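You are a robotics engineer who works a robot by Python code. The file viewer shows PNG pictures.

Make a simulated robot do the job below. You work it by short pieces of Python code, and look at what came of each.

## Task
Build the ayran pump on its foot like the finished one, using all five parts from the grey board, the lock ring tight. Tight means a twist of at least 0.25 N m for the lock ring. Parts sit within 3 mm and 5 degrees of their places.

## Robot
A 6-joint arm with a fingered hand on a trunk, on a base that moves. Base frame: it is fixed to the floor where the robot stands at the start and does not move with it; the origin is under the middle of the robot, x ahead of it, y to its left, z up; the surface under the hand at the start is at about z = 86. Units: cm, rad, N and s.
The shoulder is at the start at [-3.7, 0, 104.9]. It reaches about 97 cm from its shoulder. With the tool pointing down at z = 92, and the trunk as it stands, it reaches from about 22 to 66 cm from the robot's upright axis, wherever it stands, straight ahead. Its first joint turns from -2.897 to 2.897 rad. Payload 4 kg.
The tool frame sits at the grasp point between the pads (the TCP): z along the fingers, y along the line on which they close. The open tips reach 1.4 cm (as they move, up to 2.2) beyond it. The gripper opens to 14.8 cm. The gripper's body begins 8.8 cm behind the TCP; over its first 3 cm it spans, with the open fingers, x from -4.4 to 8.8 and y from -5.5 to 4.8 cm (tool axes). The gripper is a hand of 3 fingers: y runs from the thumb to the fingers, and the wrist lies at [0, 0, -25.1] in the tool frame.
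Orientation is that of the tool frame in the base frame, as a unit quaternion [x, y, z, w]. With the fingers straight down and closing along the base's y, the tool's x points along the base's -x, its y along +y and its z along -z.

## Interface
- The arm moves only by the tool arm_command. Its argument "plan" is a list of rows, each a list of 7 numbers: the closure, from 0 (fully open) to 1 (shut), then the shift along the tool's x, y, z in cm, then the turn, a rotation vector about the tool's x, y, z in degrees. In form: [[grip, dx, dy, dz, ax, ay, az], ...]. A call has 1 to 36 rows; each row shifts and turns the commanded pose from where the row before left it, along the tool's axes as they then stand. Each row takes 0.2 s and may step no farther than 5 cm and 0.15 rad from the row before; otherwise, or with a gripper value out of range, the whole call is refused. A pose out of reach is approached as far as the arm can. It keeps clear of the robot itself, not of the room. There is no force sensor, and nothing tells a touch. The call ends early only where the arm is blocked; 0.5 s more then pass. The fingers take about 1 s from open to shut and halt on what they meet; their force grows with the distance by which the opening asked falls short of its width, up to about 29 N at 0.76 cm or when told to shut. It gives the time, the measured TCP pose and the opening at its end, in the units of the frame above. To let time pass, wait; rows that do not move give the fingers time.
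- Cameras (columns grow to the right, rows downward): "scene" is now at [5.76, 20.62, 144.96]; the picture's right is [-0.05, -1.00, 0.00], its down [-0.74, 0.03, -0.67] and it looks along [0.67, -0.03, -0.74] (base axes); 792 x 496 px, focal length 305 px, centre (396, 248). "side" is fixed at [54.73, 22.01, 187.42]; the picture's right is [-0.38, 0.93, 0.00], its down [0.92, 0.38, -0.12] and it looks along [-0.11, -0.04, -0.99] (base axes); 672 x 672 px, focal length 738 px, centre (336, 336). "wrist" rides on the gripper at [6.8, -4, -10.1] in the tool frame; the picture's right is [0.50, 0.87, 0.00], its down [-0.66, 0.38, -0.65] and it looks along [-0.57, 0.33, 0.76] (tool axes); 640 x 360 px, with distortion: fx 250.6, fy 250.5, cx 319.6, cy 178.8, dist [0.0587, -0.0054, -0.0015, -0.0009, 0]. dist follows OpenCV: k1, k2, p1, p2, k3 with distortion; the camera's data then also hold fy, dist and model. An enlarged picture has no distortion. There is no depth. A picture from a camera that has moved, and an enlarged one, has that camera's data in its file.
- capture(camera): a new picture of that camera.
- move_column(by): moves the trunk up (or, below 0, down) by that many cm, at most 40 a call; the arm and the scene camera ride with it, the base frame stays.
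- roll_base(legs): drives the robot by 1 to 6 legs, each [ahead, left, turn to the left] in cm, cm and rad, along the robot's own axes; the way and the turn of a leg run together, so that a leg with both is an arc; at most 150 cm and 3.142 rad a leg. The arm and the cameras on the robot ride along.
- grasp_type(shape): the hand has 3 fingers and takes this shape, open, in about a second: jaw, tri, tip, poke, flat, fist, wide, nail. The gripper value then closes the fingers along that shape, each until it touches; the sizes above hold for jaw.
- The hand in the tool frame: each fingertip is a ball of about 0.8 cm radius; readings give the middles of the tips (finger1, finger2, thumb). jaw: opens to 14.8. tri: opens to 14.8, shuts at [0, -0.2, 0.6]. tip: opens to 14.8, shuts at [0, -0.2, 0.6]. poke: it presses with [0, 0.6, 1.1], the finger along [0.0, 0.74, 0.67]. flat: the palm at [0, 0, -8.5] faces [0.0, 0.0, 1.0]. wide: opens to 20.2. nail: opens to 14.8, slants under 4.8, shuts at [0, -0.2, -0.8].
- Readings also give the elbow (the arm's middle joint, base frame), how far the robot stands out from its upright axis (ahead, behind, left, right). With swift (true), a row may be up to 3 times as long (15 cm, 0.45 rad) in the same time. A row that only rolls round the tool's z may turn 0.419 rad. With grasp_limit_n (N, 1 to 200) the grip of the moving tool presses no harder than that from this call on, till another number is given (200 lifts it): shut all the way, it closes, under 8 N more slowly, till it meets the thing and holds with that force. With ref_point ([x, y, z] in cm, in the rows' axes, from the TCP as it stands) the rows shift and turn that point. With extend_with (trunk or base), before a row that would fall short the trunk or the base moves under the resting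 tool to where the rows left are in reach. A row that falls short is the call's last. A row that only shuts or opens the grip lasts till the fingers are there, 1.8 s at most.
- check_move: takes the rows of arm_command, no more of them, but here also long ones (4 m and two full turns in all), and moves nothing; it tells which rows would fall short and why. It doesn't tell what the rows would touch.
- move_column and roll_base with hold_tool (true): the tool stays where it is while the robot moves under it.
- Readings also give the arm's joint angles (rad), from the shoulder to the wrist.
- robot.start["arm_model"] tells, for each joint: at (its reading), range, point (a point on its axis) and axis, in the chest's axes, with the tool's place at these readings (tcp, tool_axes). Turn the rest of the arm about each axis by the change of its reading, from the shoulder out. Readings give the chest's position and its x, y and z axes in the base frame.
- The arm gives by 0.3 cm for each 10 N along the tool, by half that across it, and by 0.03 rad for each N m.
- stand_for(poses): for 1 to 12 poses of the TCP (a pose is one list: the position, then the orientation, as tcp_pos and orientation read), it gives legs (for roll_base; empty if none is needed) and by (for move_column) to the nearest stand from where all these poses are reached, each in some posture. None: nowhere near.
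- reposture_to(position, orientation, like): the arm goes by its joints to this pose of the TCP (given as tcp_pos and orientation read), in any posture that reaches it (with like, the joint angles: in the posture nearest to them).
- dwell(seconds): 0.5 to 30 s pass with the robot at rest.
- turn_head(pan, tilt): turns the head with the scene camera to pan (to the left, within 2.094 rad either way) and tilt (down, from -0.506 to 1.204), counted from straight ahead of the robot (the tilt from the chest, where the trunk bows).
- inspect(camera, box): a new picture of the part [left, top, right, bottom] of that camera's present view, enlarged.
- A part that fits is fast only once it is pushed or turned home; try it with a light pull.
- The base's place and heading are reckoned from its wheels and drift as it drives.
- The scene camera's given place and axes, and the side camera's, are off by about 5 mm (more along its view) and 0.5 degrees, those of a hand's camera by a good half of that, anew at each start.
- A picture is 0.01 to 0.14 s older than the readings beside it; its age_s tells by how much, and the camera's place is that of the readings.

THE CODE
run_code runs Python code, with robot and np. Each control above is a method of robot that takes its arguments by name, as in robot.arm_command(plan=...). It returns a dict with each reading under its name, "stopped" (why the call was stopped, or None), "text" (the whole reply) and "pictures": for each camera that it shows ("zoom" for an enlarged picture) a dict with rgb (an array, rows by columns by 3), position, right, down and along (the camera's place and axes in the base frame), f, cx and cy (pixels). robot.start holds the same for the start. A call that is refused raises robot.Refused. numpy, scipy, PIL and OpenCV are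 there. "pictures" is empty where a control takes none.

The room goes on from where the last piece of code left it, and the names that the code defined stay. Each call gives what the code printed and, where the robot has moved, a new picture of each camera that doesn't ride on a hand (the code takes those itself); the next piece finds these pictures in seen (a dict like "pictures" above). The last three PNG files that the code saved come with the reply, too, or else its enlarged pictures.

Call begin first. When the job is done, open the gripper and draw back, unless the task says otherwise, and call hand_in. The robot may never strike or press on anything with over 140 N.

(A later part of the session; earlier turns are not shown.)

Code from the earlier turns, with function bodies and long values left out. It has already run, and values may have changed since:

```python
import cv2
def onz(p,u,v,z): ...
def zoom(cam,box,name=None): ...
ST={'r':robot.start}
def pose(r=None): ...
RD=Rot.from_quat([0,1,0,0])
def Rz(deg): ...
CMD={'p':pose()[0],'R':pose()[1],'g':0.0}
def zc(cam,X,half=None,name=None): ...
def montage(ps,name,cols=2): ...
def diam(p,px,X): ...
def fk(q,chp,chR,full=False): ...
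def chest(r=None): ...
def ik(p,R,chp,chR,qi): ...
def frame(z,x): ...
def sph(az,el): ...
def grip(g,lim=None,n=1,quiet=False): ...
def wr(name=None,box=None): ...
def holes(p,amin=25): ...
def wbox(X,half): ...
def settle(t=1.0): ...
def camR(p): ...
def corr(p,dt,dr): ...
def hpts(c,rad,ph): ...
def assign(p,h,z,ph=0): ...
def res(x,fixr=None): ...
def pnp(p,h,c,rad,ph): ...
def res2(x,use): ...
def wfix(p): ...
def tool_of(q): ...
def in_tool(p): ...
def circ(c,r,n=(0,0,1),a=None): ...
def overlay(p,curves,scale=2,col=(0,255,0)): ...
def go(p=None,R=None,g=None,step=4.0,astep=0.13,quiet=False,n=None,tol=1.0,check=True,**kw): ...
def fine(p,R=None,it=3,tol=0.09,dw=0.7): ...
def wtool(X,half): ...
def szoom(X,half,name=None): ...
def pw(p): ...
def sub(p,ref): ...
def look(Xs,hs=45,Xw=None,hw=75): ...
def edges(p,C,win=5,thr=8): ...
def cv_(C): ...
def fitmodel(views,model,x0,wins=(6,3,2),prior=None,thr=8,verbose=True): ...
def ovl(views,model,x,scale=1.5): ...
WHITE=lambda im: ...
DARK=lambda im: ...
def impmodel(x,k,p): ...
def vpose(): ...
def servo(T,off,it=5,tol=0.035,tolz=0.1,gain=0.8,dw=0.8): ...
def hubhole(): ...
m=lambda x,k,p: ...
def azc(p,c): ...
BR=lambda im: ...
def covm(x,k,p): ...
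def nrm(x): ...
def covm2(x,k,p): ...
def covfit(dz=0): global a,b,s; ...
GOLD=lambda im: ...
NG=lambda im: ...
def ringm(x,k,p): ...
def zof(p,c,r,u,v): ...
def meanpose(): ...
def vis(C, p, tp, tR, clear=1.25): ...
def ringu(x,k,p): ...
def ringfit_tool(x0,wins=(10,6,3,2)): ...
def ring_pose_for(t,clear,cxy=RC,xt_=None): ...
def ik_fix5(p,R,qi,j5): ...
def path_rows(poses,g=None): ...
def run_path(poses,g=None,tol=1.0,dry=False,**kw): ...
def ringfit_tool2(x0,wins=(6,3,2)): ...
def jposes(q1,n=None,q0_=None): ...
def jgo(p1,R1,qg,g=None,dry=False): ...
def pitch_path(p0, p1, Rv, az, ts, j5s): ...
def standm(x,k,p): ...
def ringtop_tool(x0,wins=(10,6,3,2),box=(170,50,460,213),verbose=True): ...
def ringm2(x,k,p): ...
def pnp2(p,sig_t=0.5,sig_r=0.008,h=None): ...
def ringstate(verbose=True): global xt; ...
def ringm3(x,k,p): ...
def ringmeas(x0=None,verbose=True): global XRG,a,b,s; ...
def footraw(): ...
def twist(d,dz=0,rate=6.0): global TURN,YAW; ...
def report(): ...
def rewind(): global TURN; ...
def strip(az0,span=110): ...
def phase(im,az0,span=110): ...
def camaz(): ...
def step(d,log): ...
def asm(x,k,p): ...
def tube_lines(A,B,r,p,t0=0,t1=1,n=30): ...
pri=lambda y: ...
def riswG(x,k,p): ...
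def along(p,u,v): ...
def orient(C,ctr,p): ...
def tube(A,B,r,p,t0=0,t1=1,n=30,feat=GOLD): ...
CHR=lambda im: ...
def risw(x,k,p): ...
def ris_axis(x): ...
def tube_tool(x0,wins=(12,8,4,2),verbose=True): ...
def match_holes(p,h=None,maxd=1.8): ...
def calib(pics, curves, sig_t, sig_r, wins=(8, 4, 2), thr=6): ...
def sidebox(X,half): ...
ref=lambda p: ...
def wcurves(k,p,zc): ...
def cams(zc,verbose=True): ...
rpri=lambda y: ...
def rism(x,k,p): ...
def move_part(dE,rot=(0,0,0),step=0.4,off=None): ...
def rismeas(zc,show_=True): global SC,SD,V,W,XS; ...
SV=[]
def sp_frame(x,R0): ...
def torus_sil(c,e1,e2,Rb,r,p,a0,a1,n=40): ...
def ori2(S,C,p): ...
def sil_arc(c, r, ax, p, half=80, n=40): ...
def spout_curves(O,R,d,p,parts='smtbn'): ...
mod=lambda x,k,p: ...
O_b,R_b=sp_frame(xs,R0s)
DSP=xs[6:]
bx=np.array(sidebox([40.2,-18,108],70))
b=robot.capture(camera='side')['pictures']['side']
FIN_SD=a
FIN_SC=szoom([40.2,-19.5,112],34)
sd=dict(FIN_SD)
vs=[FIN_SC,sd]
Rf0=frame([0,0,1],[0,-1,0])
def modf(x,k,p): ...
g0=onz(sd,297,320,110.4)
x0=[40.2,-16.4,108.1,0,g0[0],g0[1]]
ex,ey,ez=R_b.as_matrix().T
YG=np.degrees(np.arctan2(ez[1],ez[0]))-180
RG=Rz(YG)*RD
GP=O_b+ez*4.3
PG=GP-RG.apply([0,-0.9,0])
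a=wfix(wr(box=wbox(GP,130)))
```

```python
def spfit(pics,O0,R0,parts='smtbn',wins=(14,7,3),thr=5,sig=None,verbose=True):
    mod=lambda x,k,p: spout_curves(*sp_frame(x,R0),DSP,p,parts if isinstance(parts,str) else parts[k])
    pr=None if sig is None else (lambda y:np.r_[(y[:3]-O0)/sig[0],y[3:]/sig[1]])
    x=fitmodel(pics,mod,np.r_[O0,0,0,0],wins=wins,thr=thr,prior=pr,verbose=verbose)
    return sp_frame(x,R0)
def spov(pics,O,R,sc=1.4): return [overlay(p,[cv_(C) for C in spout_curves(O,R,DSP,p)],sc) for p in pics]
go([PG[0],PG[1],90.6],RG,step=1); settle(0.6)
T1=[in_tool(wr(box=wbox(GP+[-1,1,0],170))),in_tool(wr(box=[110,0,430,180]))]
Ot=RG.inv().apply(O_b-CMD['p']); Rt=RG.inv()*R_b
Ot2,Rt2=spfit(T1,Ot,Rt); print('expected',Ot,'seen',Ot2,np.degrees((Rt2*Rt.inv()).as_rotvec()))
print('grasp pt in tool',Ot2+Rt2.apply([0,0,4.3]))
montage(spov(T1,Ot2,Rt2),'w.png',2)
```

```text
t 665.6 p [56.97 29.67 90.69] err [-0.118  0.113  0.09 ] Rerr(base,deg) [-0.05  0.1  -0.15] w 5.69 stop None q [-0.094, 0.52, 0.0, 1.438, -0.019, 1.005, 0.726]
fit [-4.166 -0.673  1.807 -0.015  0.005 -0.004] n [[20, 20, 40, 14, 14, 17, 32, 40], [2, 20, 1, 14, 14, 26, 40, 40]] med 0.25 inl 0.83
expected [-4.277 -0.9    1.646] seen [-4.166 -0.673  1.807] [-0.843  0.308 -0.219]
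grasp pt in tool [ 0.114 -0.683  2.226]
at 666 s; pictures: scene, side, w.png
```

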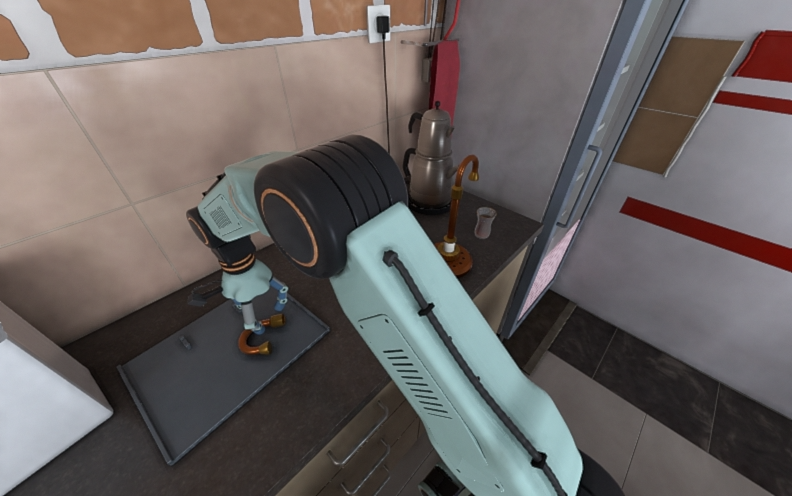

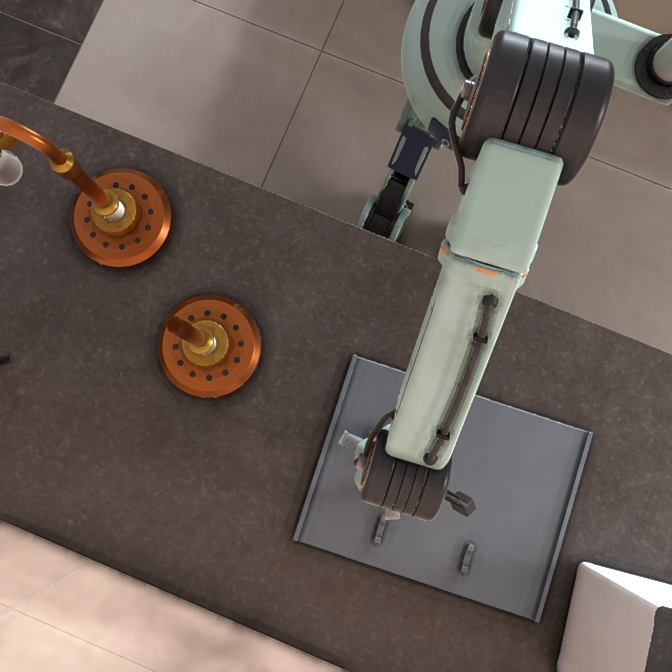

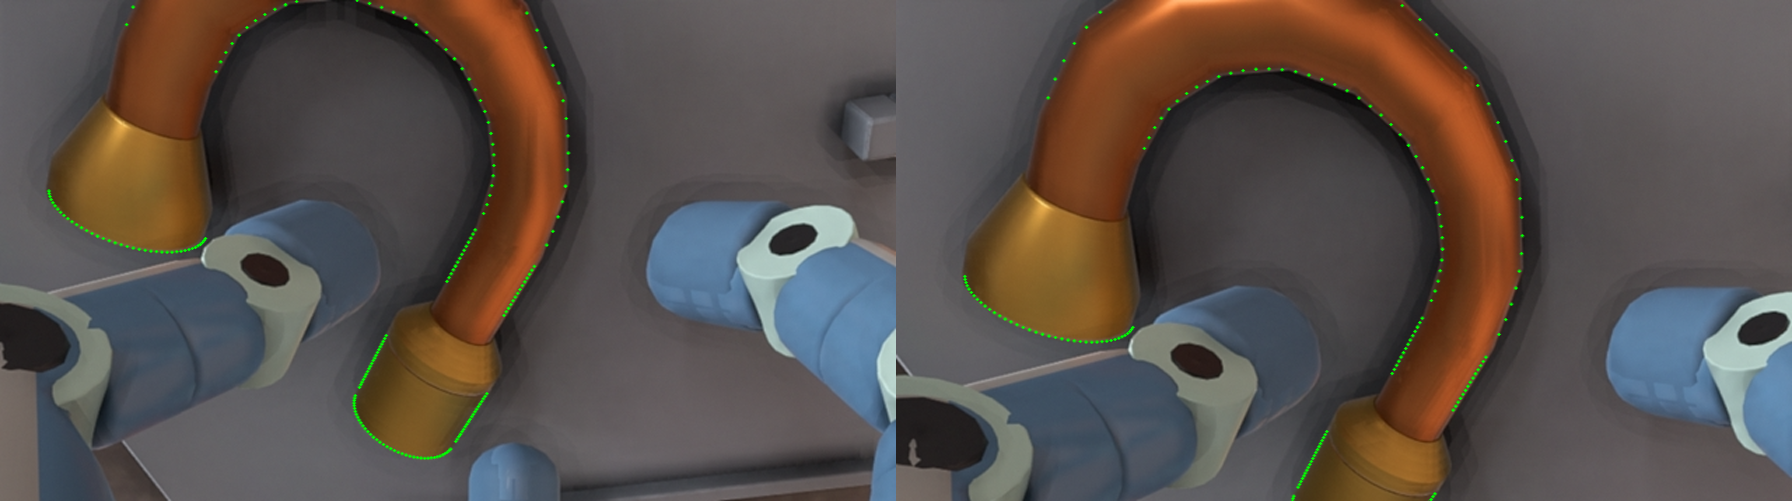

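```python
PG2=PG+RG.apply([0.15,0.2,0]); PG2[2]=88.95
go([PG2[0],PG2[1],89.8],RG,step=0.8,quiet=True); go(PG2,RG,step=0.4); settle(0.5)
T2=[in_tool(wr(box=[150,30,470,210]))]
Oa,Ra=spfit(T2,Ot2-[0.15,0.2,1.65],Rt2,parts='stbn'); print('grasp pt in tool',Oa+Ra.apply([0,0,4.3]))
r=grip(0.62)
for g in (0.70,0.76,0.82,0.88,0.94): grip(g,25)
grip(1.0,25); settle(0.6); grip(1.0)
T3=[in_tool(wr(box=[150,30,470,210]))]
montage(spov(T2,Oa,Ra)+spov(T3,Oa,Ra),'w.png',2)
```

```text
t 667.9 p [57.19 29.49 89.07] err [-0.148 -0.071  0.12 ] Rerr(base,deg) [ 0.    0.   -0.15] w 5.69 stop None q [-0.093, 0.546, 0.0, 1.44, -0.019, 0.977, 0.724]
fit [-4.303 -0.861  0.367 -0.075  0.044 -0.011] n [[14, 20, 14, 14, 16, 40, 13]] med 0.4 inl 0.73
grasp pt in tool [-0.009 -0.896  0.597]
g 0.62 w 5.69 [[3.1, 1.79, 0.63], [-3.12, 1.79, 0.62], [0.07, -3.59, 0.58]] None
g 0.7 w 4.36 [[2.57, 1.51, 0.69], [-2.75, 1.51, 0.59], [0.0, -2.99, 0.54]] None
g 0.76 w 3.39 [[2.06, 1.22, 0.49], [-2.2, 1.16, 0.58], [-0.04, -2.57, 0.61]] None
g 0.82 w 2.49 [[1.1, 0.71, 0.24], [-1.14, 0.69, 0.29], [0.03, -1.58, 0.27]] None
g 0.88 w 2.41 [[1.1, 0.71, 0.24], [-1.14, 0.69, 0.29], [0.03, -1.58, 0.27]] None
g 0.94 w 2.18 [[1.01, 0.62, 0.32], [-1.02, 0.73, 0.37], [-0.01, -1.43, 0.4]] None
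g 1.0 w 2.07 [[1.1, 0.7, 0.32], [-1.02, 0.73, 0.37], [-0.01, -1.43, 0.4]] None
g 1.0 w 2.04 [[1.04, 0.73, 0.41], [-0.99, 0.69, 0.39], [-0.03, -1.36, 0.48]] None
at 675 s; pictures: scene, side, w.png
```

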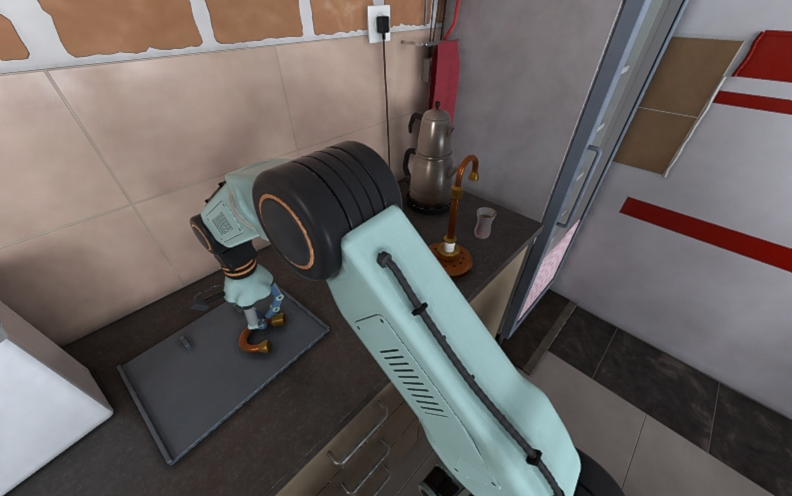

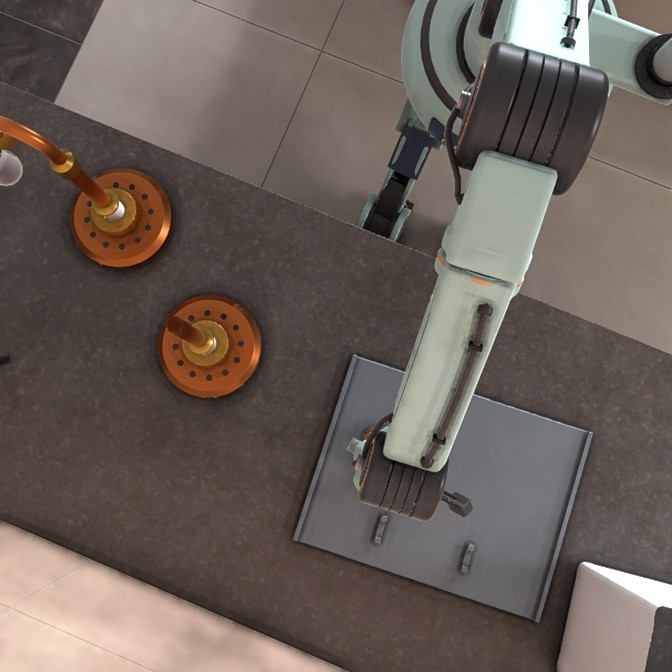

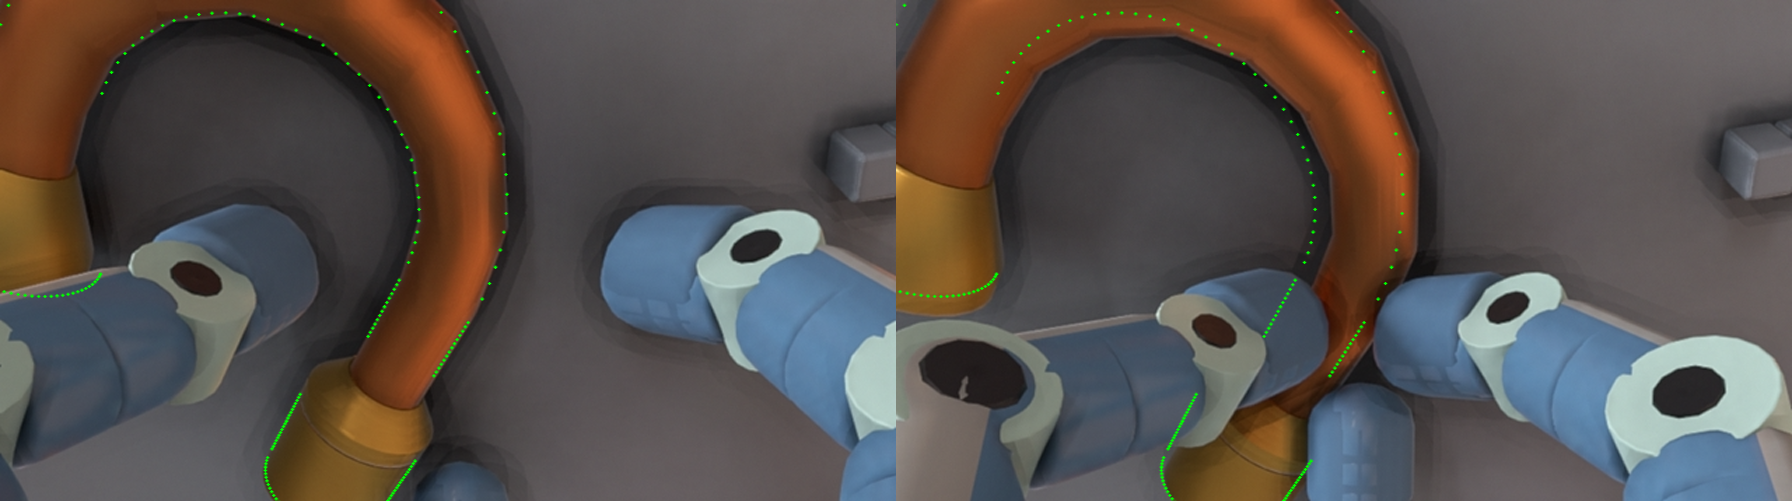

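```python
a=szoom([56.3,30,89],36); b=wr(box=[240,90,400,180]); c=wr()
T4=[in_tool(wr(box=[110,0,430,180])),in_tool(wr(box=[180,110,400,234]))]
Oa,Ra=spfit(T4,Oa+[-0.1,0.25,0],Ra,parts=['tbn','sm'],wins=(20,10,5,3)); print('grasp pt in tool',Oa+Ra.apply([0,0,4.3]),Ra.as_matrix().T)
print(pose()[0],CMD['p'])
montage([a,cv2.resize(np.asarray(b['rgb']),None,fx=1.4,fy=1.4)]+spov(T4,Oa,Ra),'w.png',2)
```

```text
fit [-4.522 -0.735  0.303  0.115 -0.068  0.059] n [[14, 1, 30, 40, 40], [18, 9, 40]] med 0.43 inl 0.69
grasp pt in tool [-0.258 -0.56   0.832] [[ 0.045 -0.998 -0.034]
 [ 0.122  0.039 -0.992]
 [ 0.992  0.041  0.123]]
[57.13 29.5  89.23] [57.338 29.561 88.95 ]
at 675 s; pictures: w.png
```

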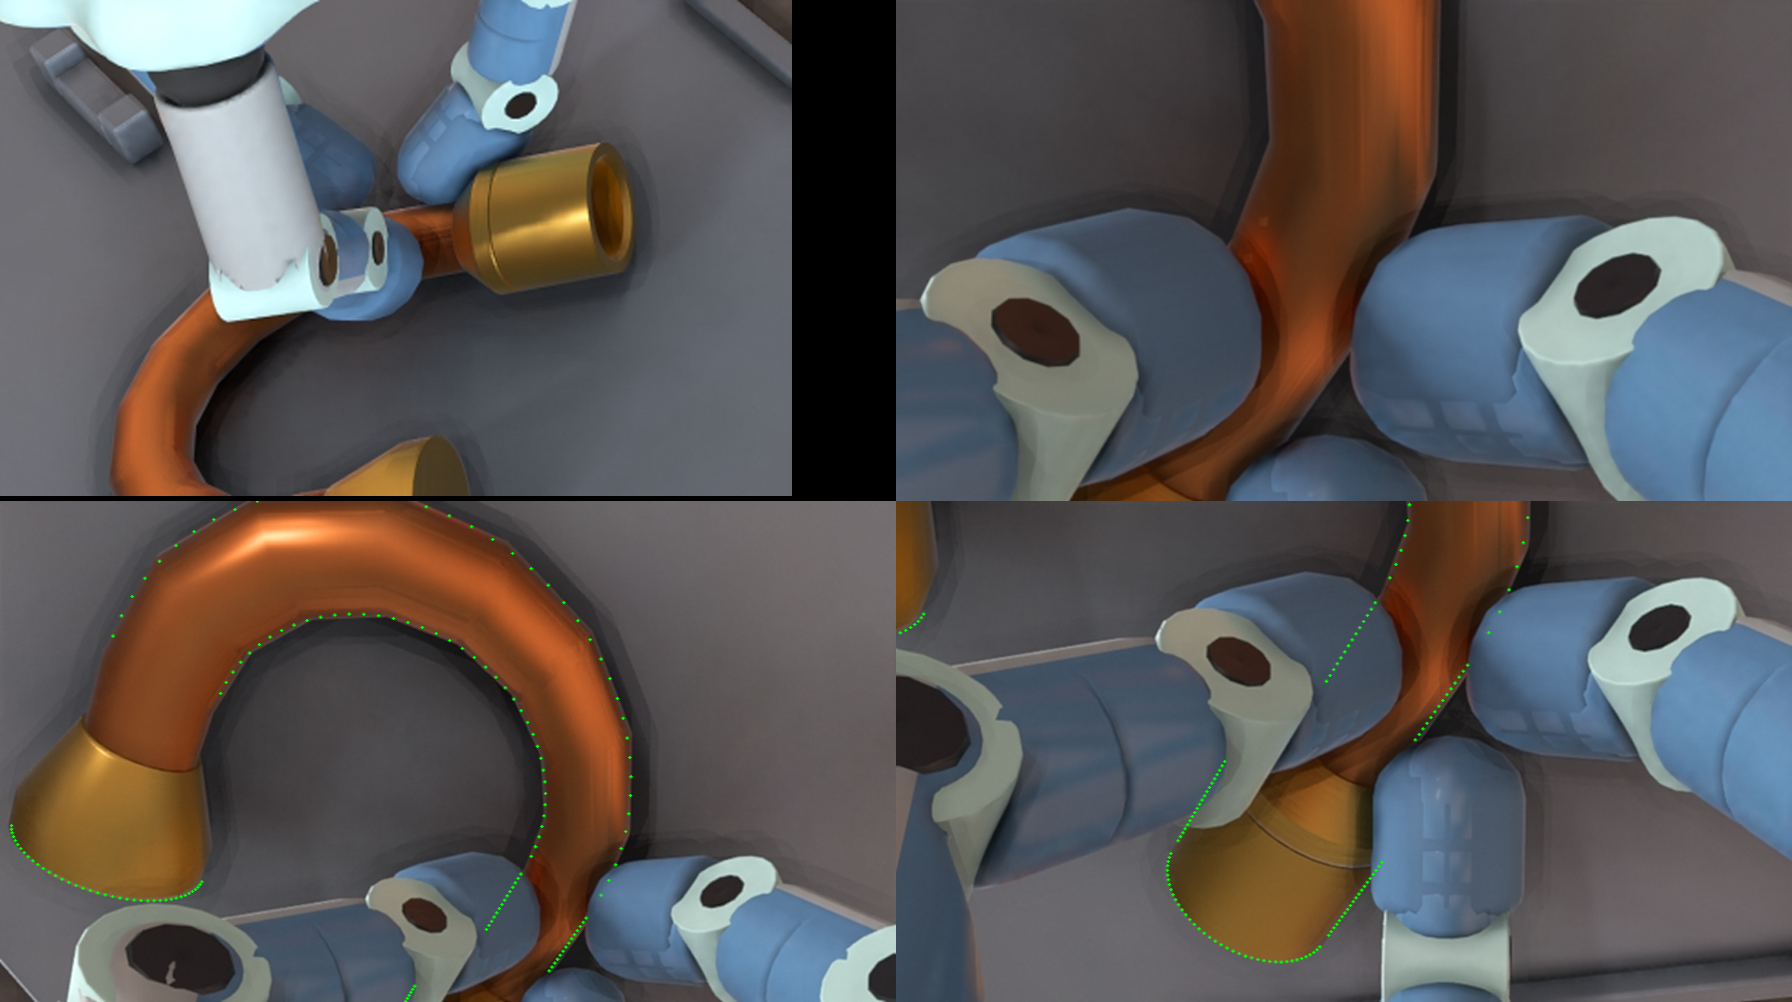

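```python
grip(0.66,25); settle(0.5)
def tpics(): return [in_tool(wr(box=[110,0,430,180])),in_tool(wr(box=[180,110,400,234]))]
T4=tpics(); Oa,Ra=spfit(T4,Oa-[0,0,0.2],Ra,parts=['tbn','smt'],wins=(16,8,4,3)); print('grasp pt in tool',Oa+Ra.apply([0,0,4.3]),Ra.as_matrix().T, pose()[0])
go(CMD['p']+[0,0,-0.3],step=0.3); settle(0.6)
T5=tpics(); Oa,Ra=spfit(T5,Oa-[0,0,0.3],Ra,parts=['tbn','smt'],wins=(16,8,4,3)); print('grasp pt in tool',Oa+Ra.apply([0,0,4.3]),Ra.as_matrix().T, pose()[0],ST['r']['fingertips'])
a=szoom([56.3,30,89],36)
montage(spov(T5,Oa,Ra)+[a],'w.png',2)
```

```text
g 0.66 w 5.07 [[2.8, 1.66, 0.56], [-2.83, 1.57, 0.64], [-0.02, -3.42, 0.61]] None
fit [-4.599 -0.869  0.23  -0.039  0.026  0.012] n [[14, 14, 33, 40, 26], [15, 20, 40, 14, 14]] med 0.27 inl 0.81
grasp pt in tool [-0.325 -0.624  0.639] [[ 0.057 -0.998  0.004]
 [ 0.095  0.001 -0.995]
 [ 0.994  0.057  0.095]] [57.19 29.54 89.11]
t 677.1 p [57.2  29.64 88.94] err [-0.138  0.079  0.29 ] Rerr(base,deg) [ 0.    0.   -0.15] w 5.07 stop None q [-0.094, 0.552, 0.0, 1.44, -0.019, 0.97, 0.726]
fit [-4.641 -0.881 -0.064 -0.051  0.011 -0.008] n [[14, 14, 33, 40, 8], [20, 20, 40, 14, 14]] med 0.25 inl 0.8
grasp pt in tool [-0.361 -0.65   0.285] [[ 0.049 -0.997  0.054]
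 [ 0.084 -0.05  -0.995]
 [ 0.995  0.054  0.081]] [57.19 29.63 88.95] [[2.77, 1.71, 0.61], [-2.93, 1.68, 0.64], [0.02, -3.27, 0.6]]
at 678 s; pictures: scene, side, w.png
```

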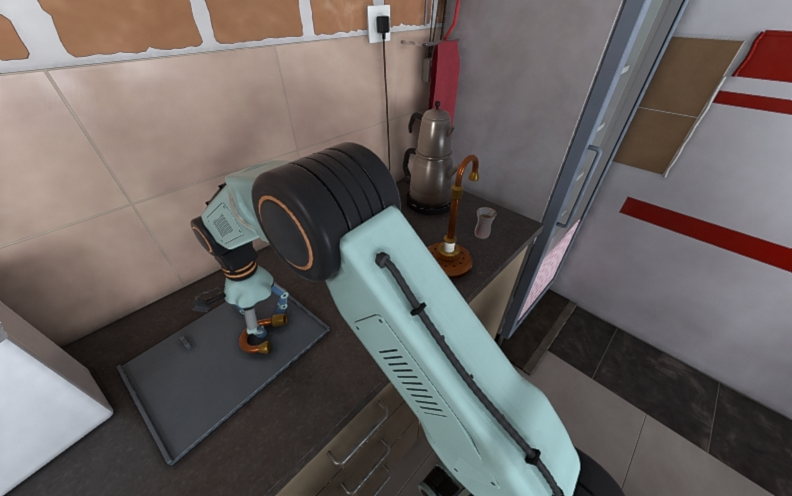

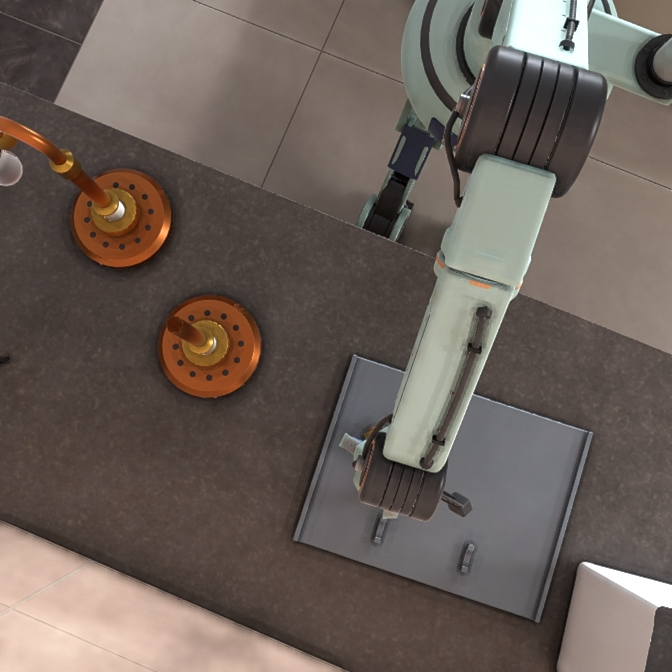

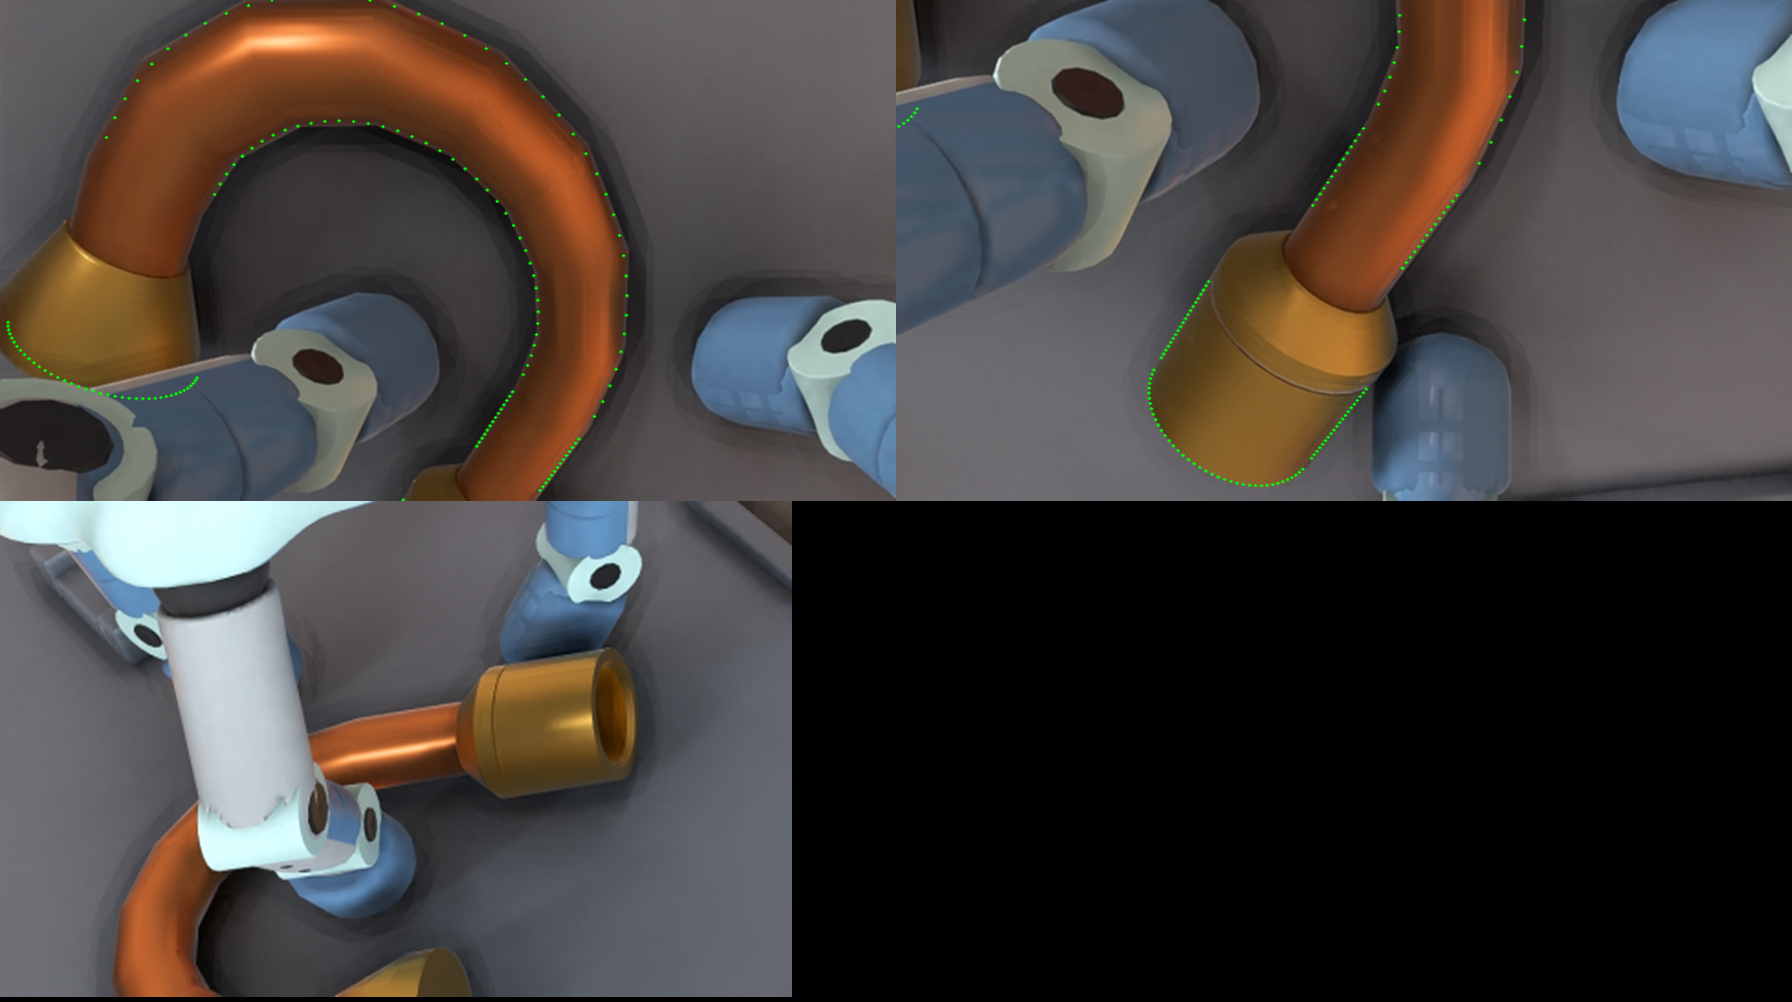

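```python
go(CMD['p']+RG.apply([-0.15,0.1,0]),step=0.3,quiet=True); settle(0.4)
grip(0.74,25); grip(1.0,25); settle(0.8); grip(1.0)
T6=tpics(); Oa,Ra=spfit(T6,Oa+[0.1,0,0],Ra,parts=['bn','sm'],wins=(22,12,6,3)); print('grasp pt in tool',Oa+Ra.apply([0,0,4.3]),Ra.as_matrix().T, pose()[0])
a=szoom([56.3,30,89],36)
montage(spov(T6,Oa,Ra)+[a],'w.png',2)
```

```text
Traceback (most recent call last):
  File "code101", line 1, in <module>
    go(CMD['p']+RG.apply([-0.15,0.1,0]),step=0.3,quiet=True); settle(0.4)
                                                              ~~~~~~^^^^^
  File "code13", line 35, in settle
    return upd(robot.dwell(seconds=t))
               ~~~~~~~~~~~^^^^^^^^^^^
Refused: 0.4 is not a number from 0.5 to 30
at 678 s; pictures: scene, side
```

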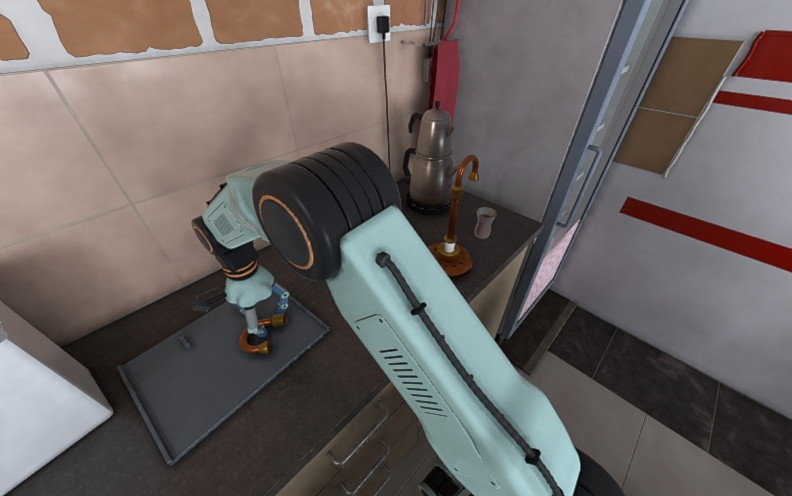

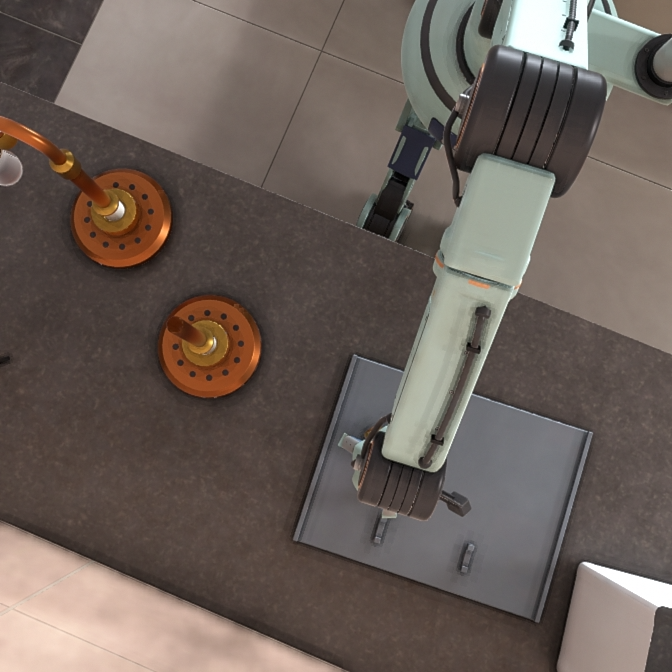

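```python
settle(0.5)
grip(0.74,25); grip(1.0,25); settle(0.8); grip(1.0)
T6=tpics(); Oa,Ra=spfit(T6,Oa+[0.1,0,0],Ra,parts=['bn','sm'],wins=(22,12,6,3)); print('grasp pt in tool',Oa+Ra.apply([0,0,4.3]),Ra.as_matrix().T, pose()[0])
a=szoom([56.3,30,89],36)
montage(spov(T6,Oa,Ra)+[a],'w.png',2)
```

```text
g 0.74 w 3.62 [[2.22, 1.23, 0.58], [-2.06, 1.21, 0.51], [0.01, -2.64, 0.52]] None
g 1.0 w 1.76 [[1.23, 0.79, 0.79], [-1.25, 0.71, 0.65], [0.01, -2.13, 0.59]] None
g 1.0 w 1.74 [[0.61, 0.67, 0.43], [-0.46, 0.46, 0.32], [0.05, -1.85, 0.51]] None
fit [-4.661 -1.152 -0.142  0.066 -0.025  0.047] n [[30, 40, 29], [20, 17, 40]] med 0.28 inl 0.7
grasp pt in tool [-0.407 -0.749  0.334] [[ 0.095 -0.995 -0.009]
 [ 0.109  0.02  -0.994]
 [ 0.989  0.094  0.111]] [57.19 29.45 88.75]
at 682 s; pictures: scene, side, w.png
```

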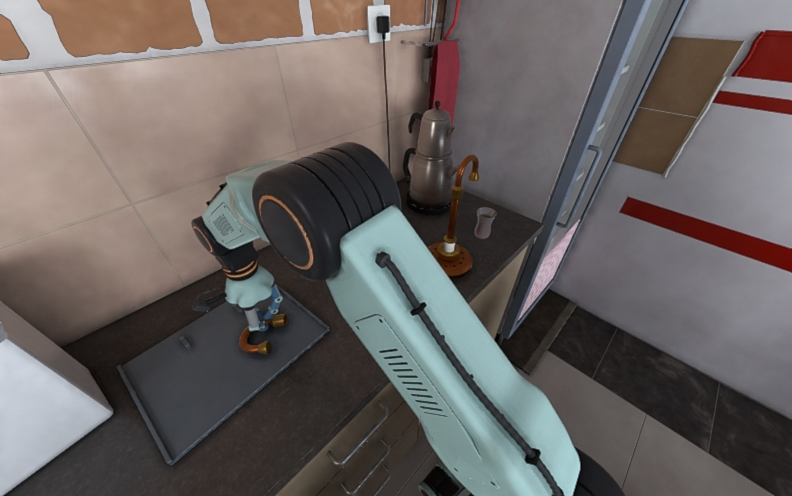

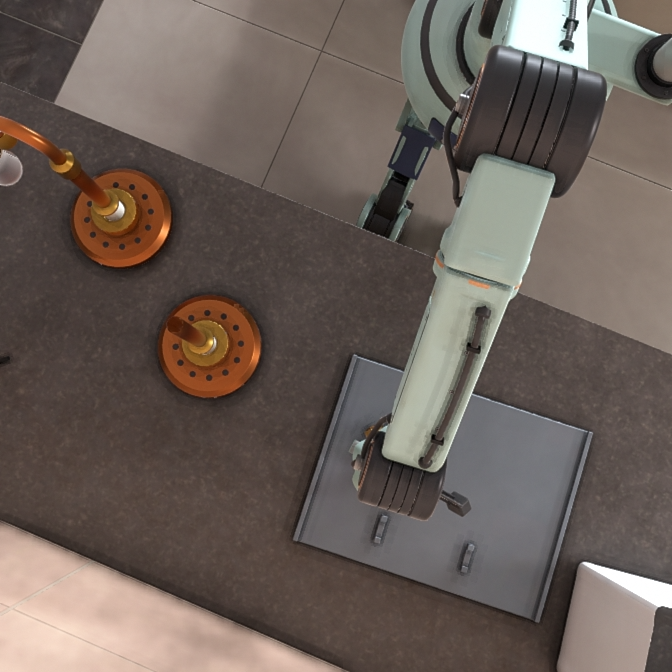

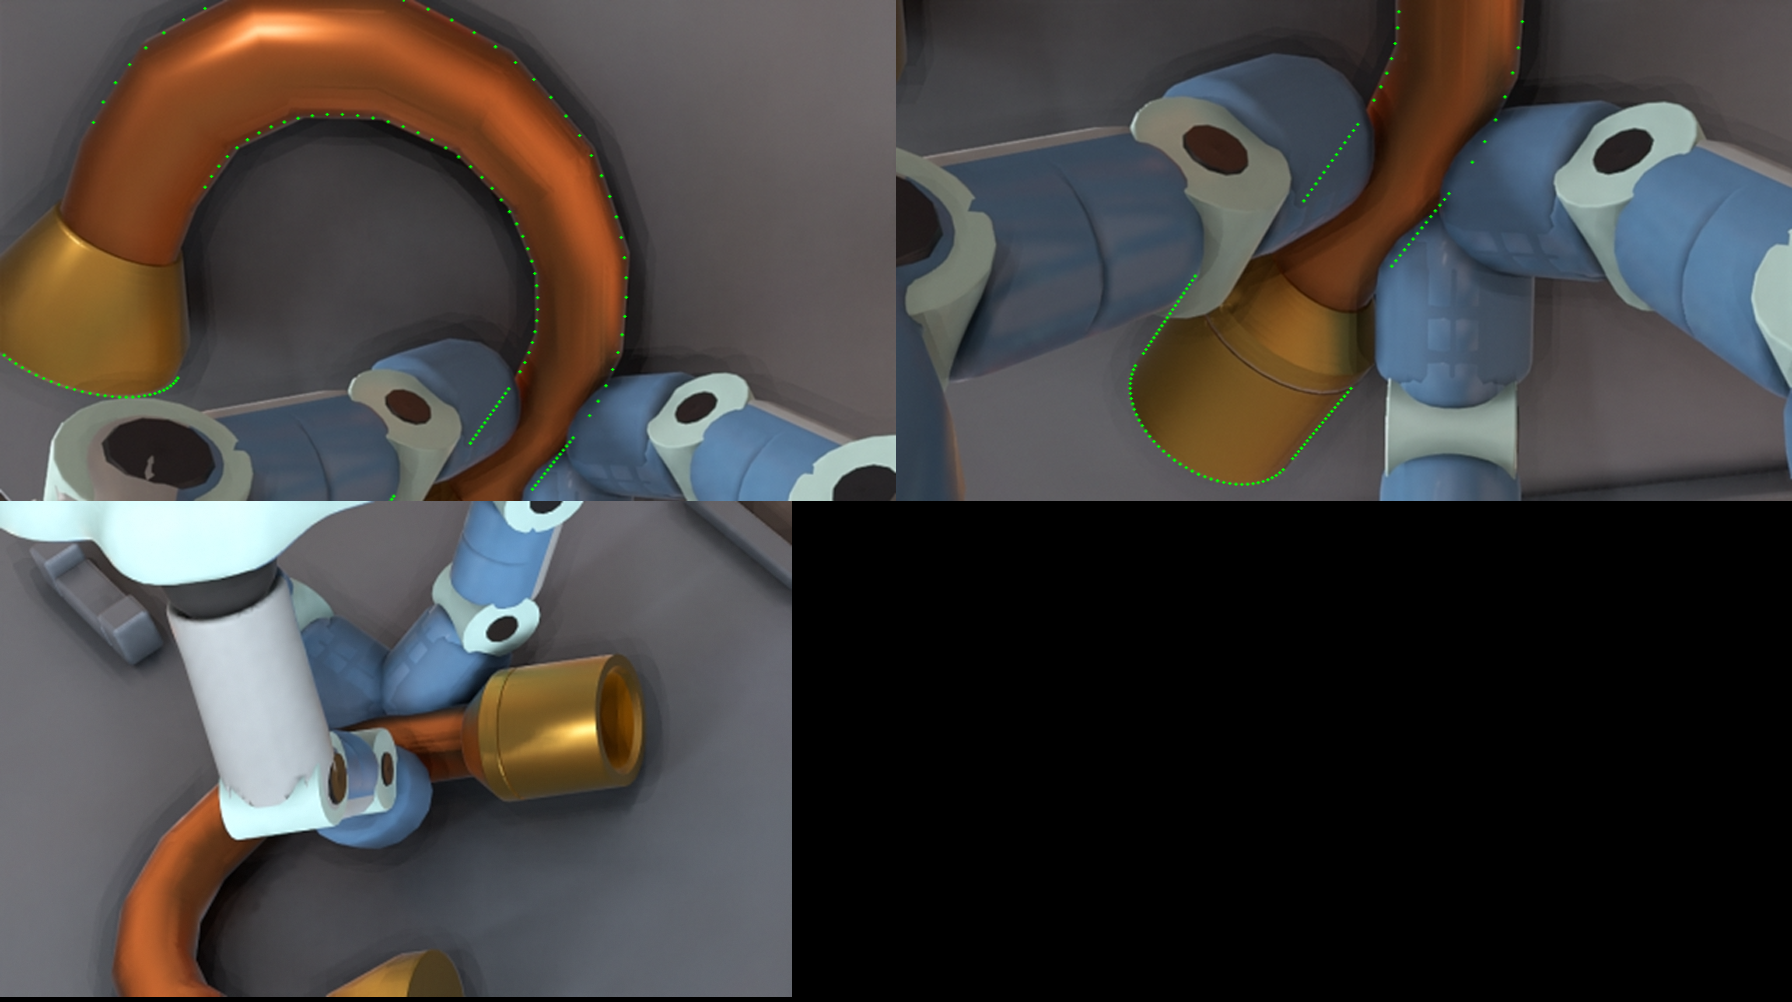

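```python
go(CMD['p']+[0,0,1.2],step=0.3); settle(0.6)
def inhand(tag=''):
    global Oa,Ra,T6
    T6=tpics(); Oa,Ra=spfit(T6,Oa,Ra,parts=['bn','sm'],wins=(20,10,5,3),verbose=False)
    print(tag,'mouth',Oa,'gp',Oa+Ra.apply([0,0,4.3]),'ex',Ra.as_matrix()[:,0],'ez',Ra.as_matrix()[:,2],ST['r']['fingertips'])
inhand('lift'); settle(3); inhand('3 s')
a=szoom([56.3,30,90],36)
montage(spov(T6,Oa,Ra)+[a],'w.png',2)
```

```text
t 683.3 p [57.13 29.39 89.94] err [-0.201  0.009  0.09 ] Rerr(base,deg) [-0.1  -0.05 -0.15] w 1.72 stop None q [-0.089, 0.534, 0.0, 1.435, -0.019, 0.993, 0.721]
lift mouth [-4.663 -1.122 -0.161] gp [-0.41  -0.742  0.351] ex [ 0.089 -0.996  0.001] ez [0.989 0.089 0.119] [[0.61, 0.67, 0.43], [-0.46, 0.46, 0.32], [0.05, -1.85, 0.51]]
3 s mouth [-4.656 -1.122 -0.165] gp [-0.403 -0.745  0.342] ex [ 0.088 -0.996  0.002] ez [0.989 0.088 0.118] [[0.61, 0.67, 0.43], [-0.46, 0.46, 0.32], [0.05, -1.85, 0.51]]
at 687 s; pictures: scene, side, w.png
```

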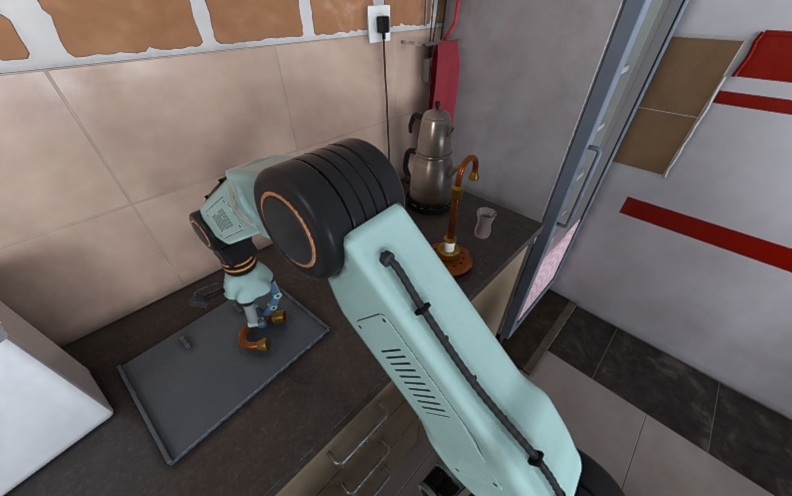

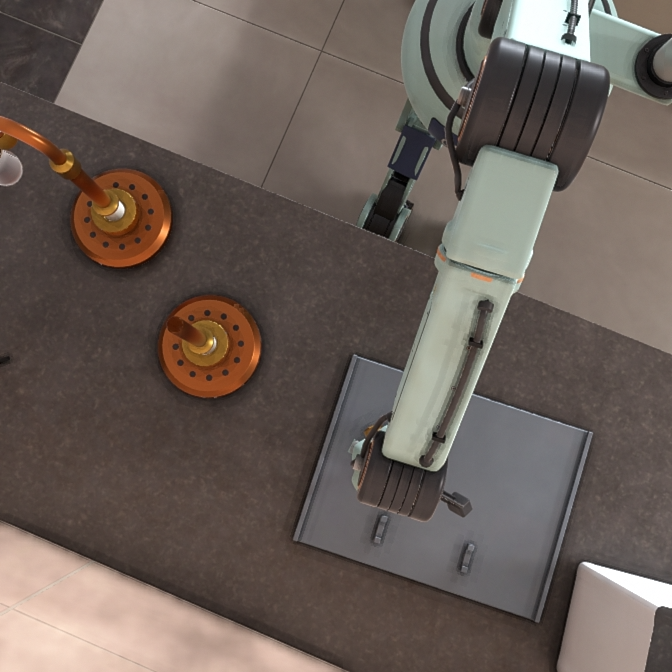

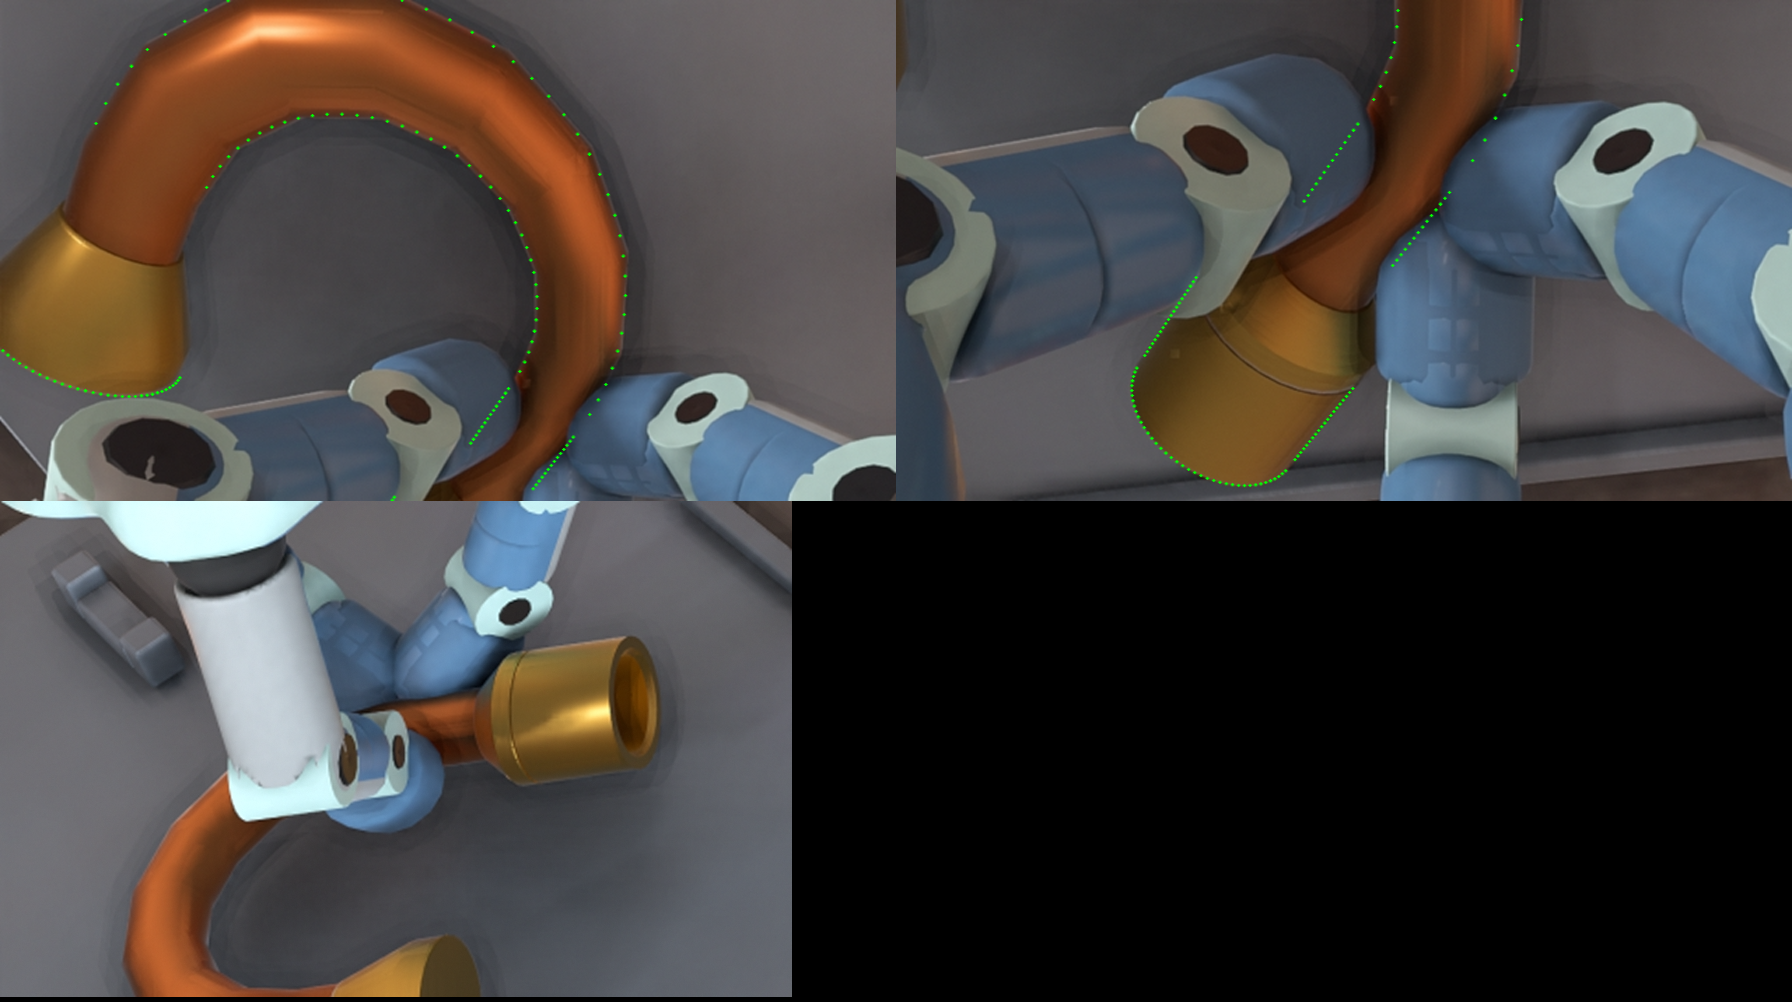

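```python
go([CMD['p'][0],CMD['p'][1],94],step=1.0,quiet=True); go([57,25,95],Rz(-180)*RD,step=1.2,astep=0.07)
inhand('yawed')
PATH=pitch_path(CMD['p'],[57,25,104],Rz(-180)*RD,0,np.linspace(4,90,24),([0,30,50,90],[0,0,0,0])); run_path(PATH,dry=True)
```

```text
t 691.4 p [56.69 25.16 95.09] err [-0.31  0.16  0.09] Rerr(base,deg) [ 0.11  0.   -0.  ] w 1.72 stop None q [-0.012, 0.461, 0.0, 1.407, 0.0, 1.094, 1.58]
yawed mouth [-4.682 -1.105 -0.164] gp [-0.432 -0.73   0.37 ] ex [ 0.088 -0.996  0.001] ez [0.988 0.087 0.124] [[0.61, 0.67, 0.43], [-0.46, 0.46, 0.32], [0.05, -1.85, 0.51]]
q range [-0.011  0.083  0.     1.473  0.    -1.307  1.569] [-0.011  0.416  0.     2.408  0.     1.003  1.576] last rot dev [ 0.    -0.001  0.337]
24 every row is in reach
fingertips at the last pose, as now bent (base frame): [[57.3, 24.4, 104.7], [57.2, 24.5, 103.6], [57.4, 26.8, 104.1]]
at 691 s; pictures: scene, side, 1666_zoom.png, 1667_zoom.png
```

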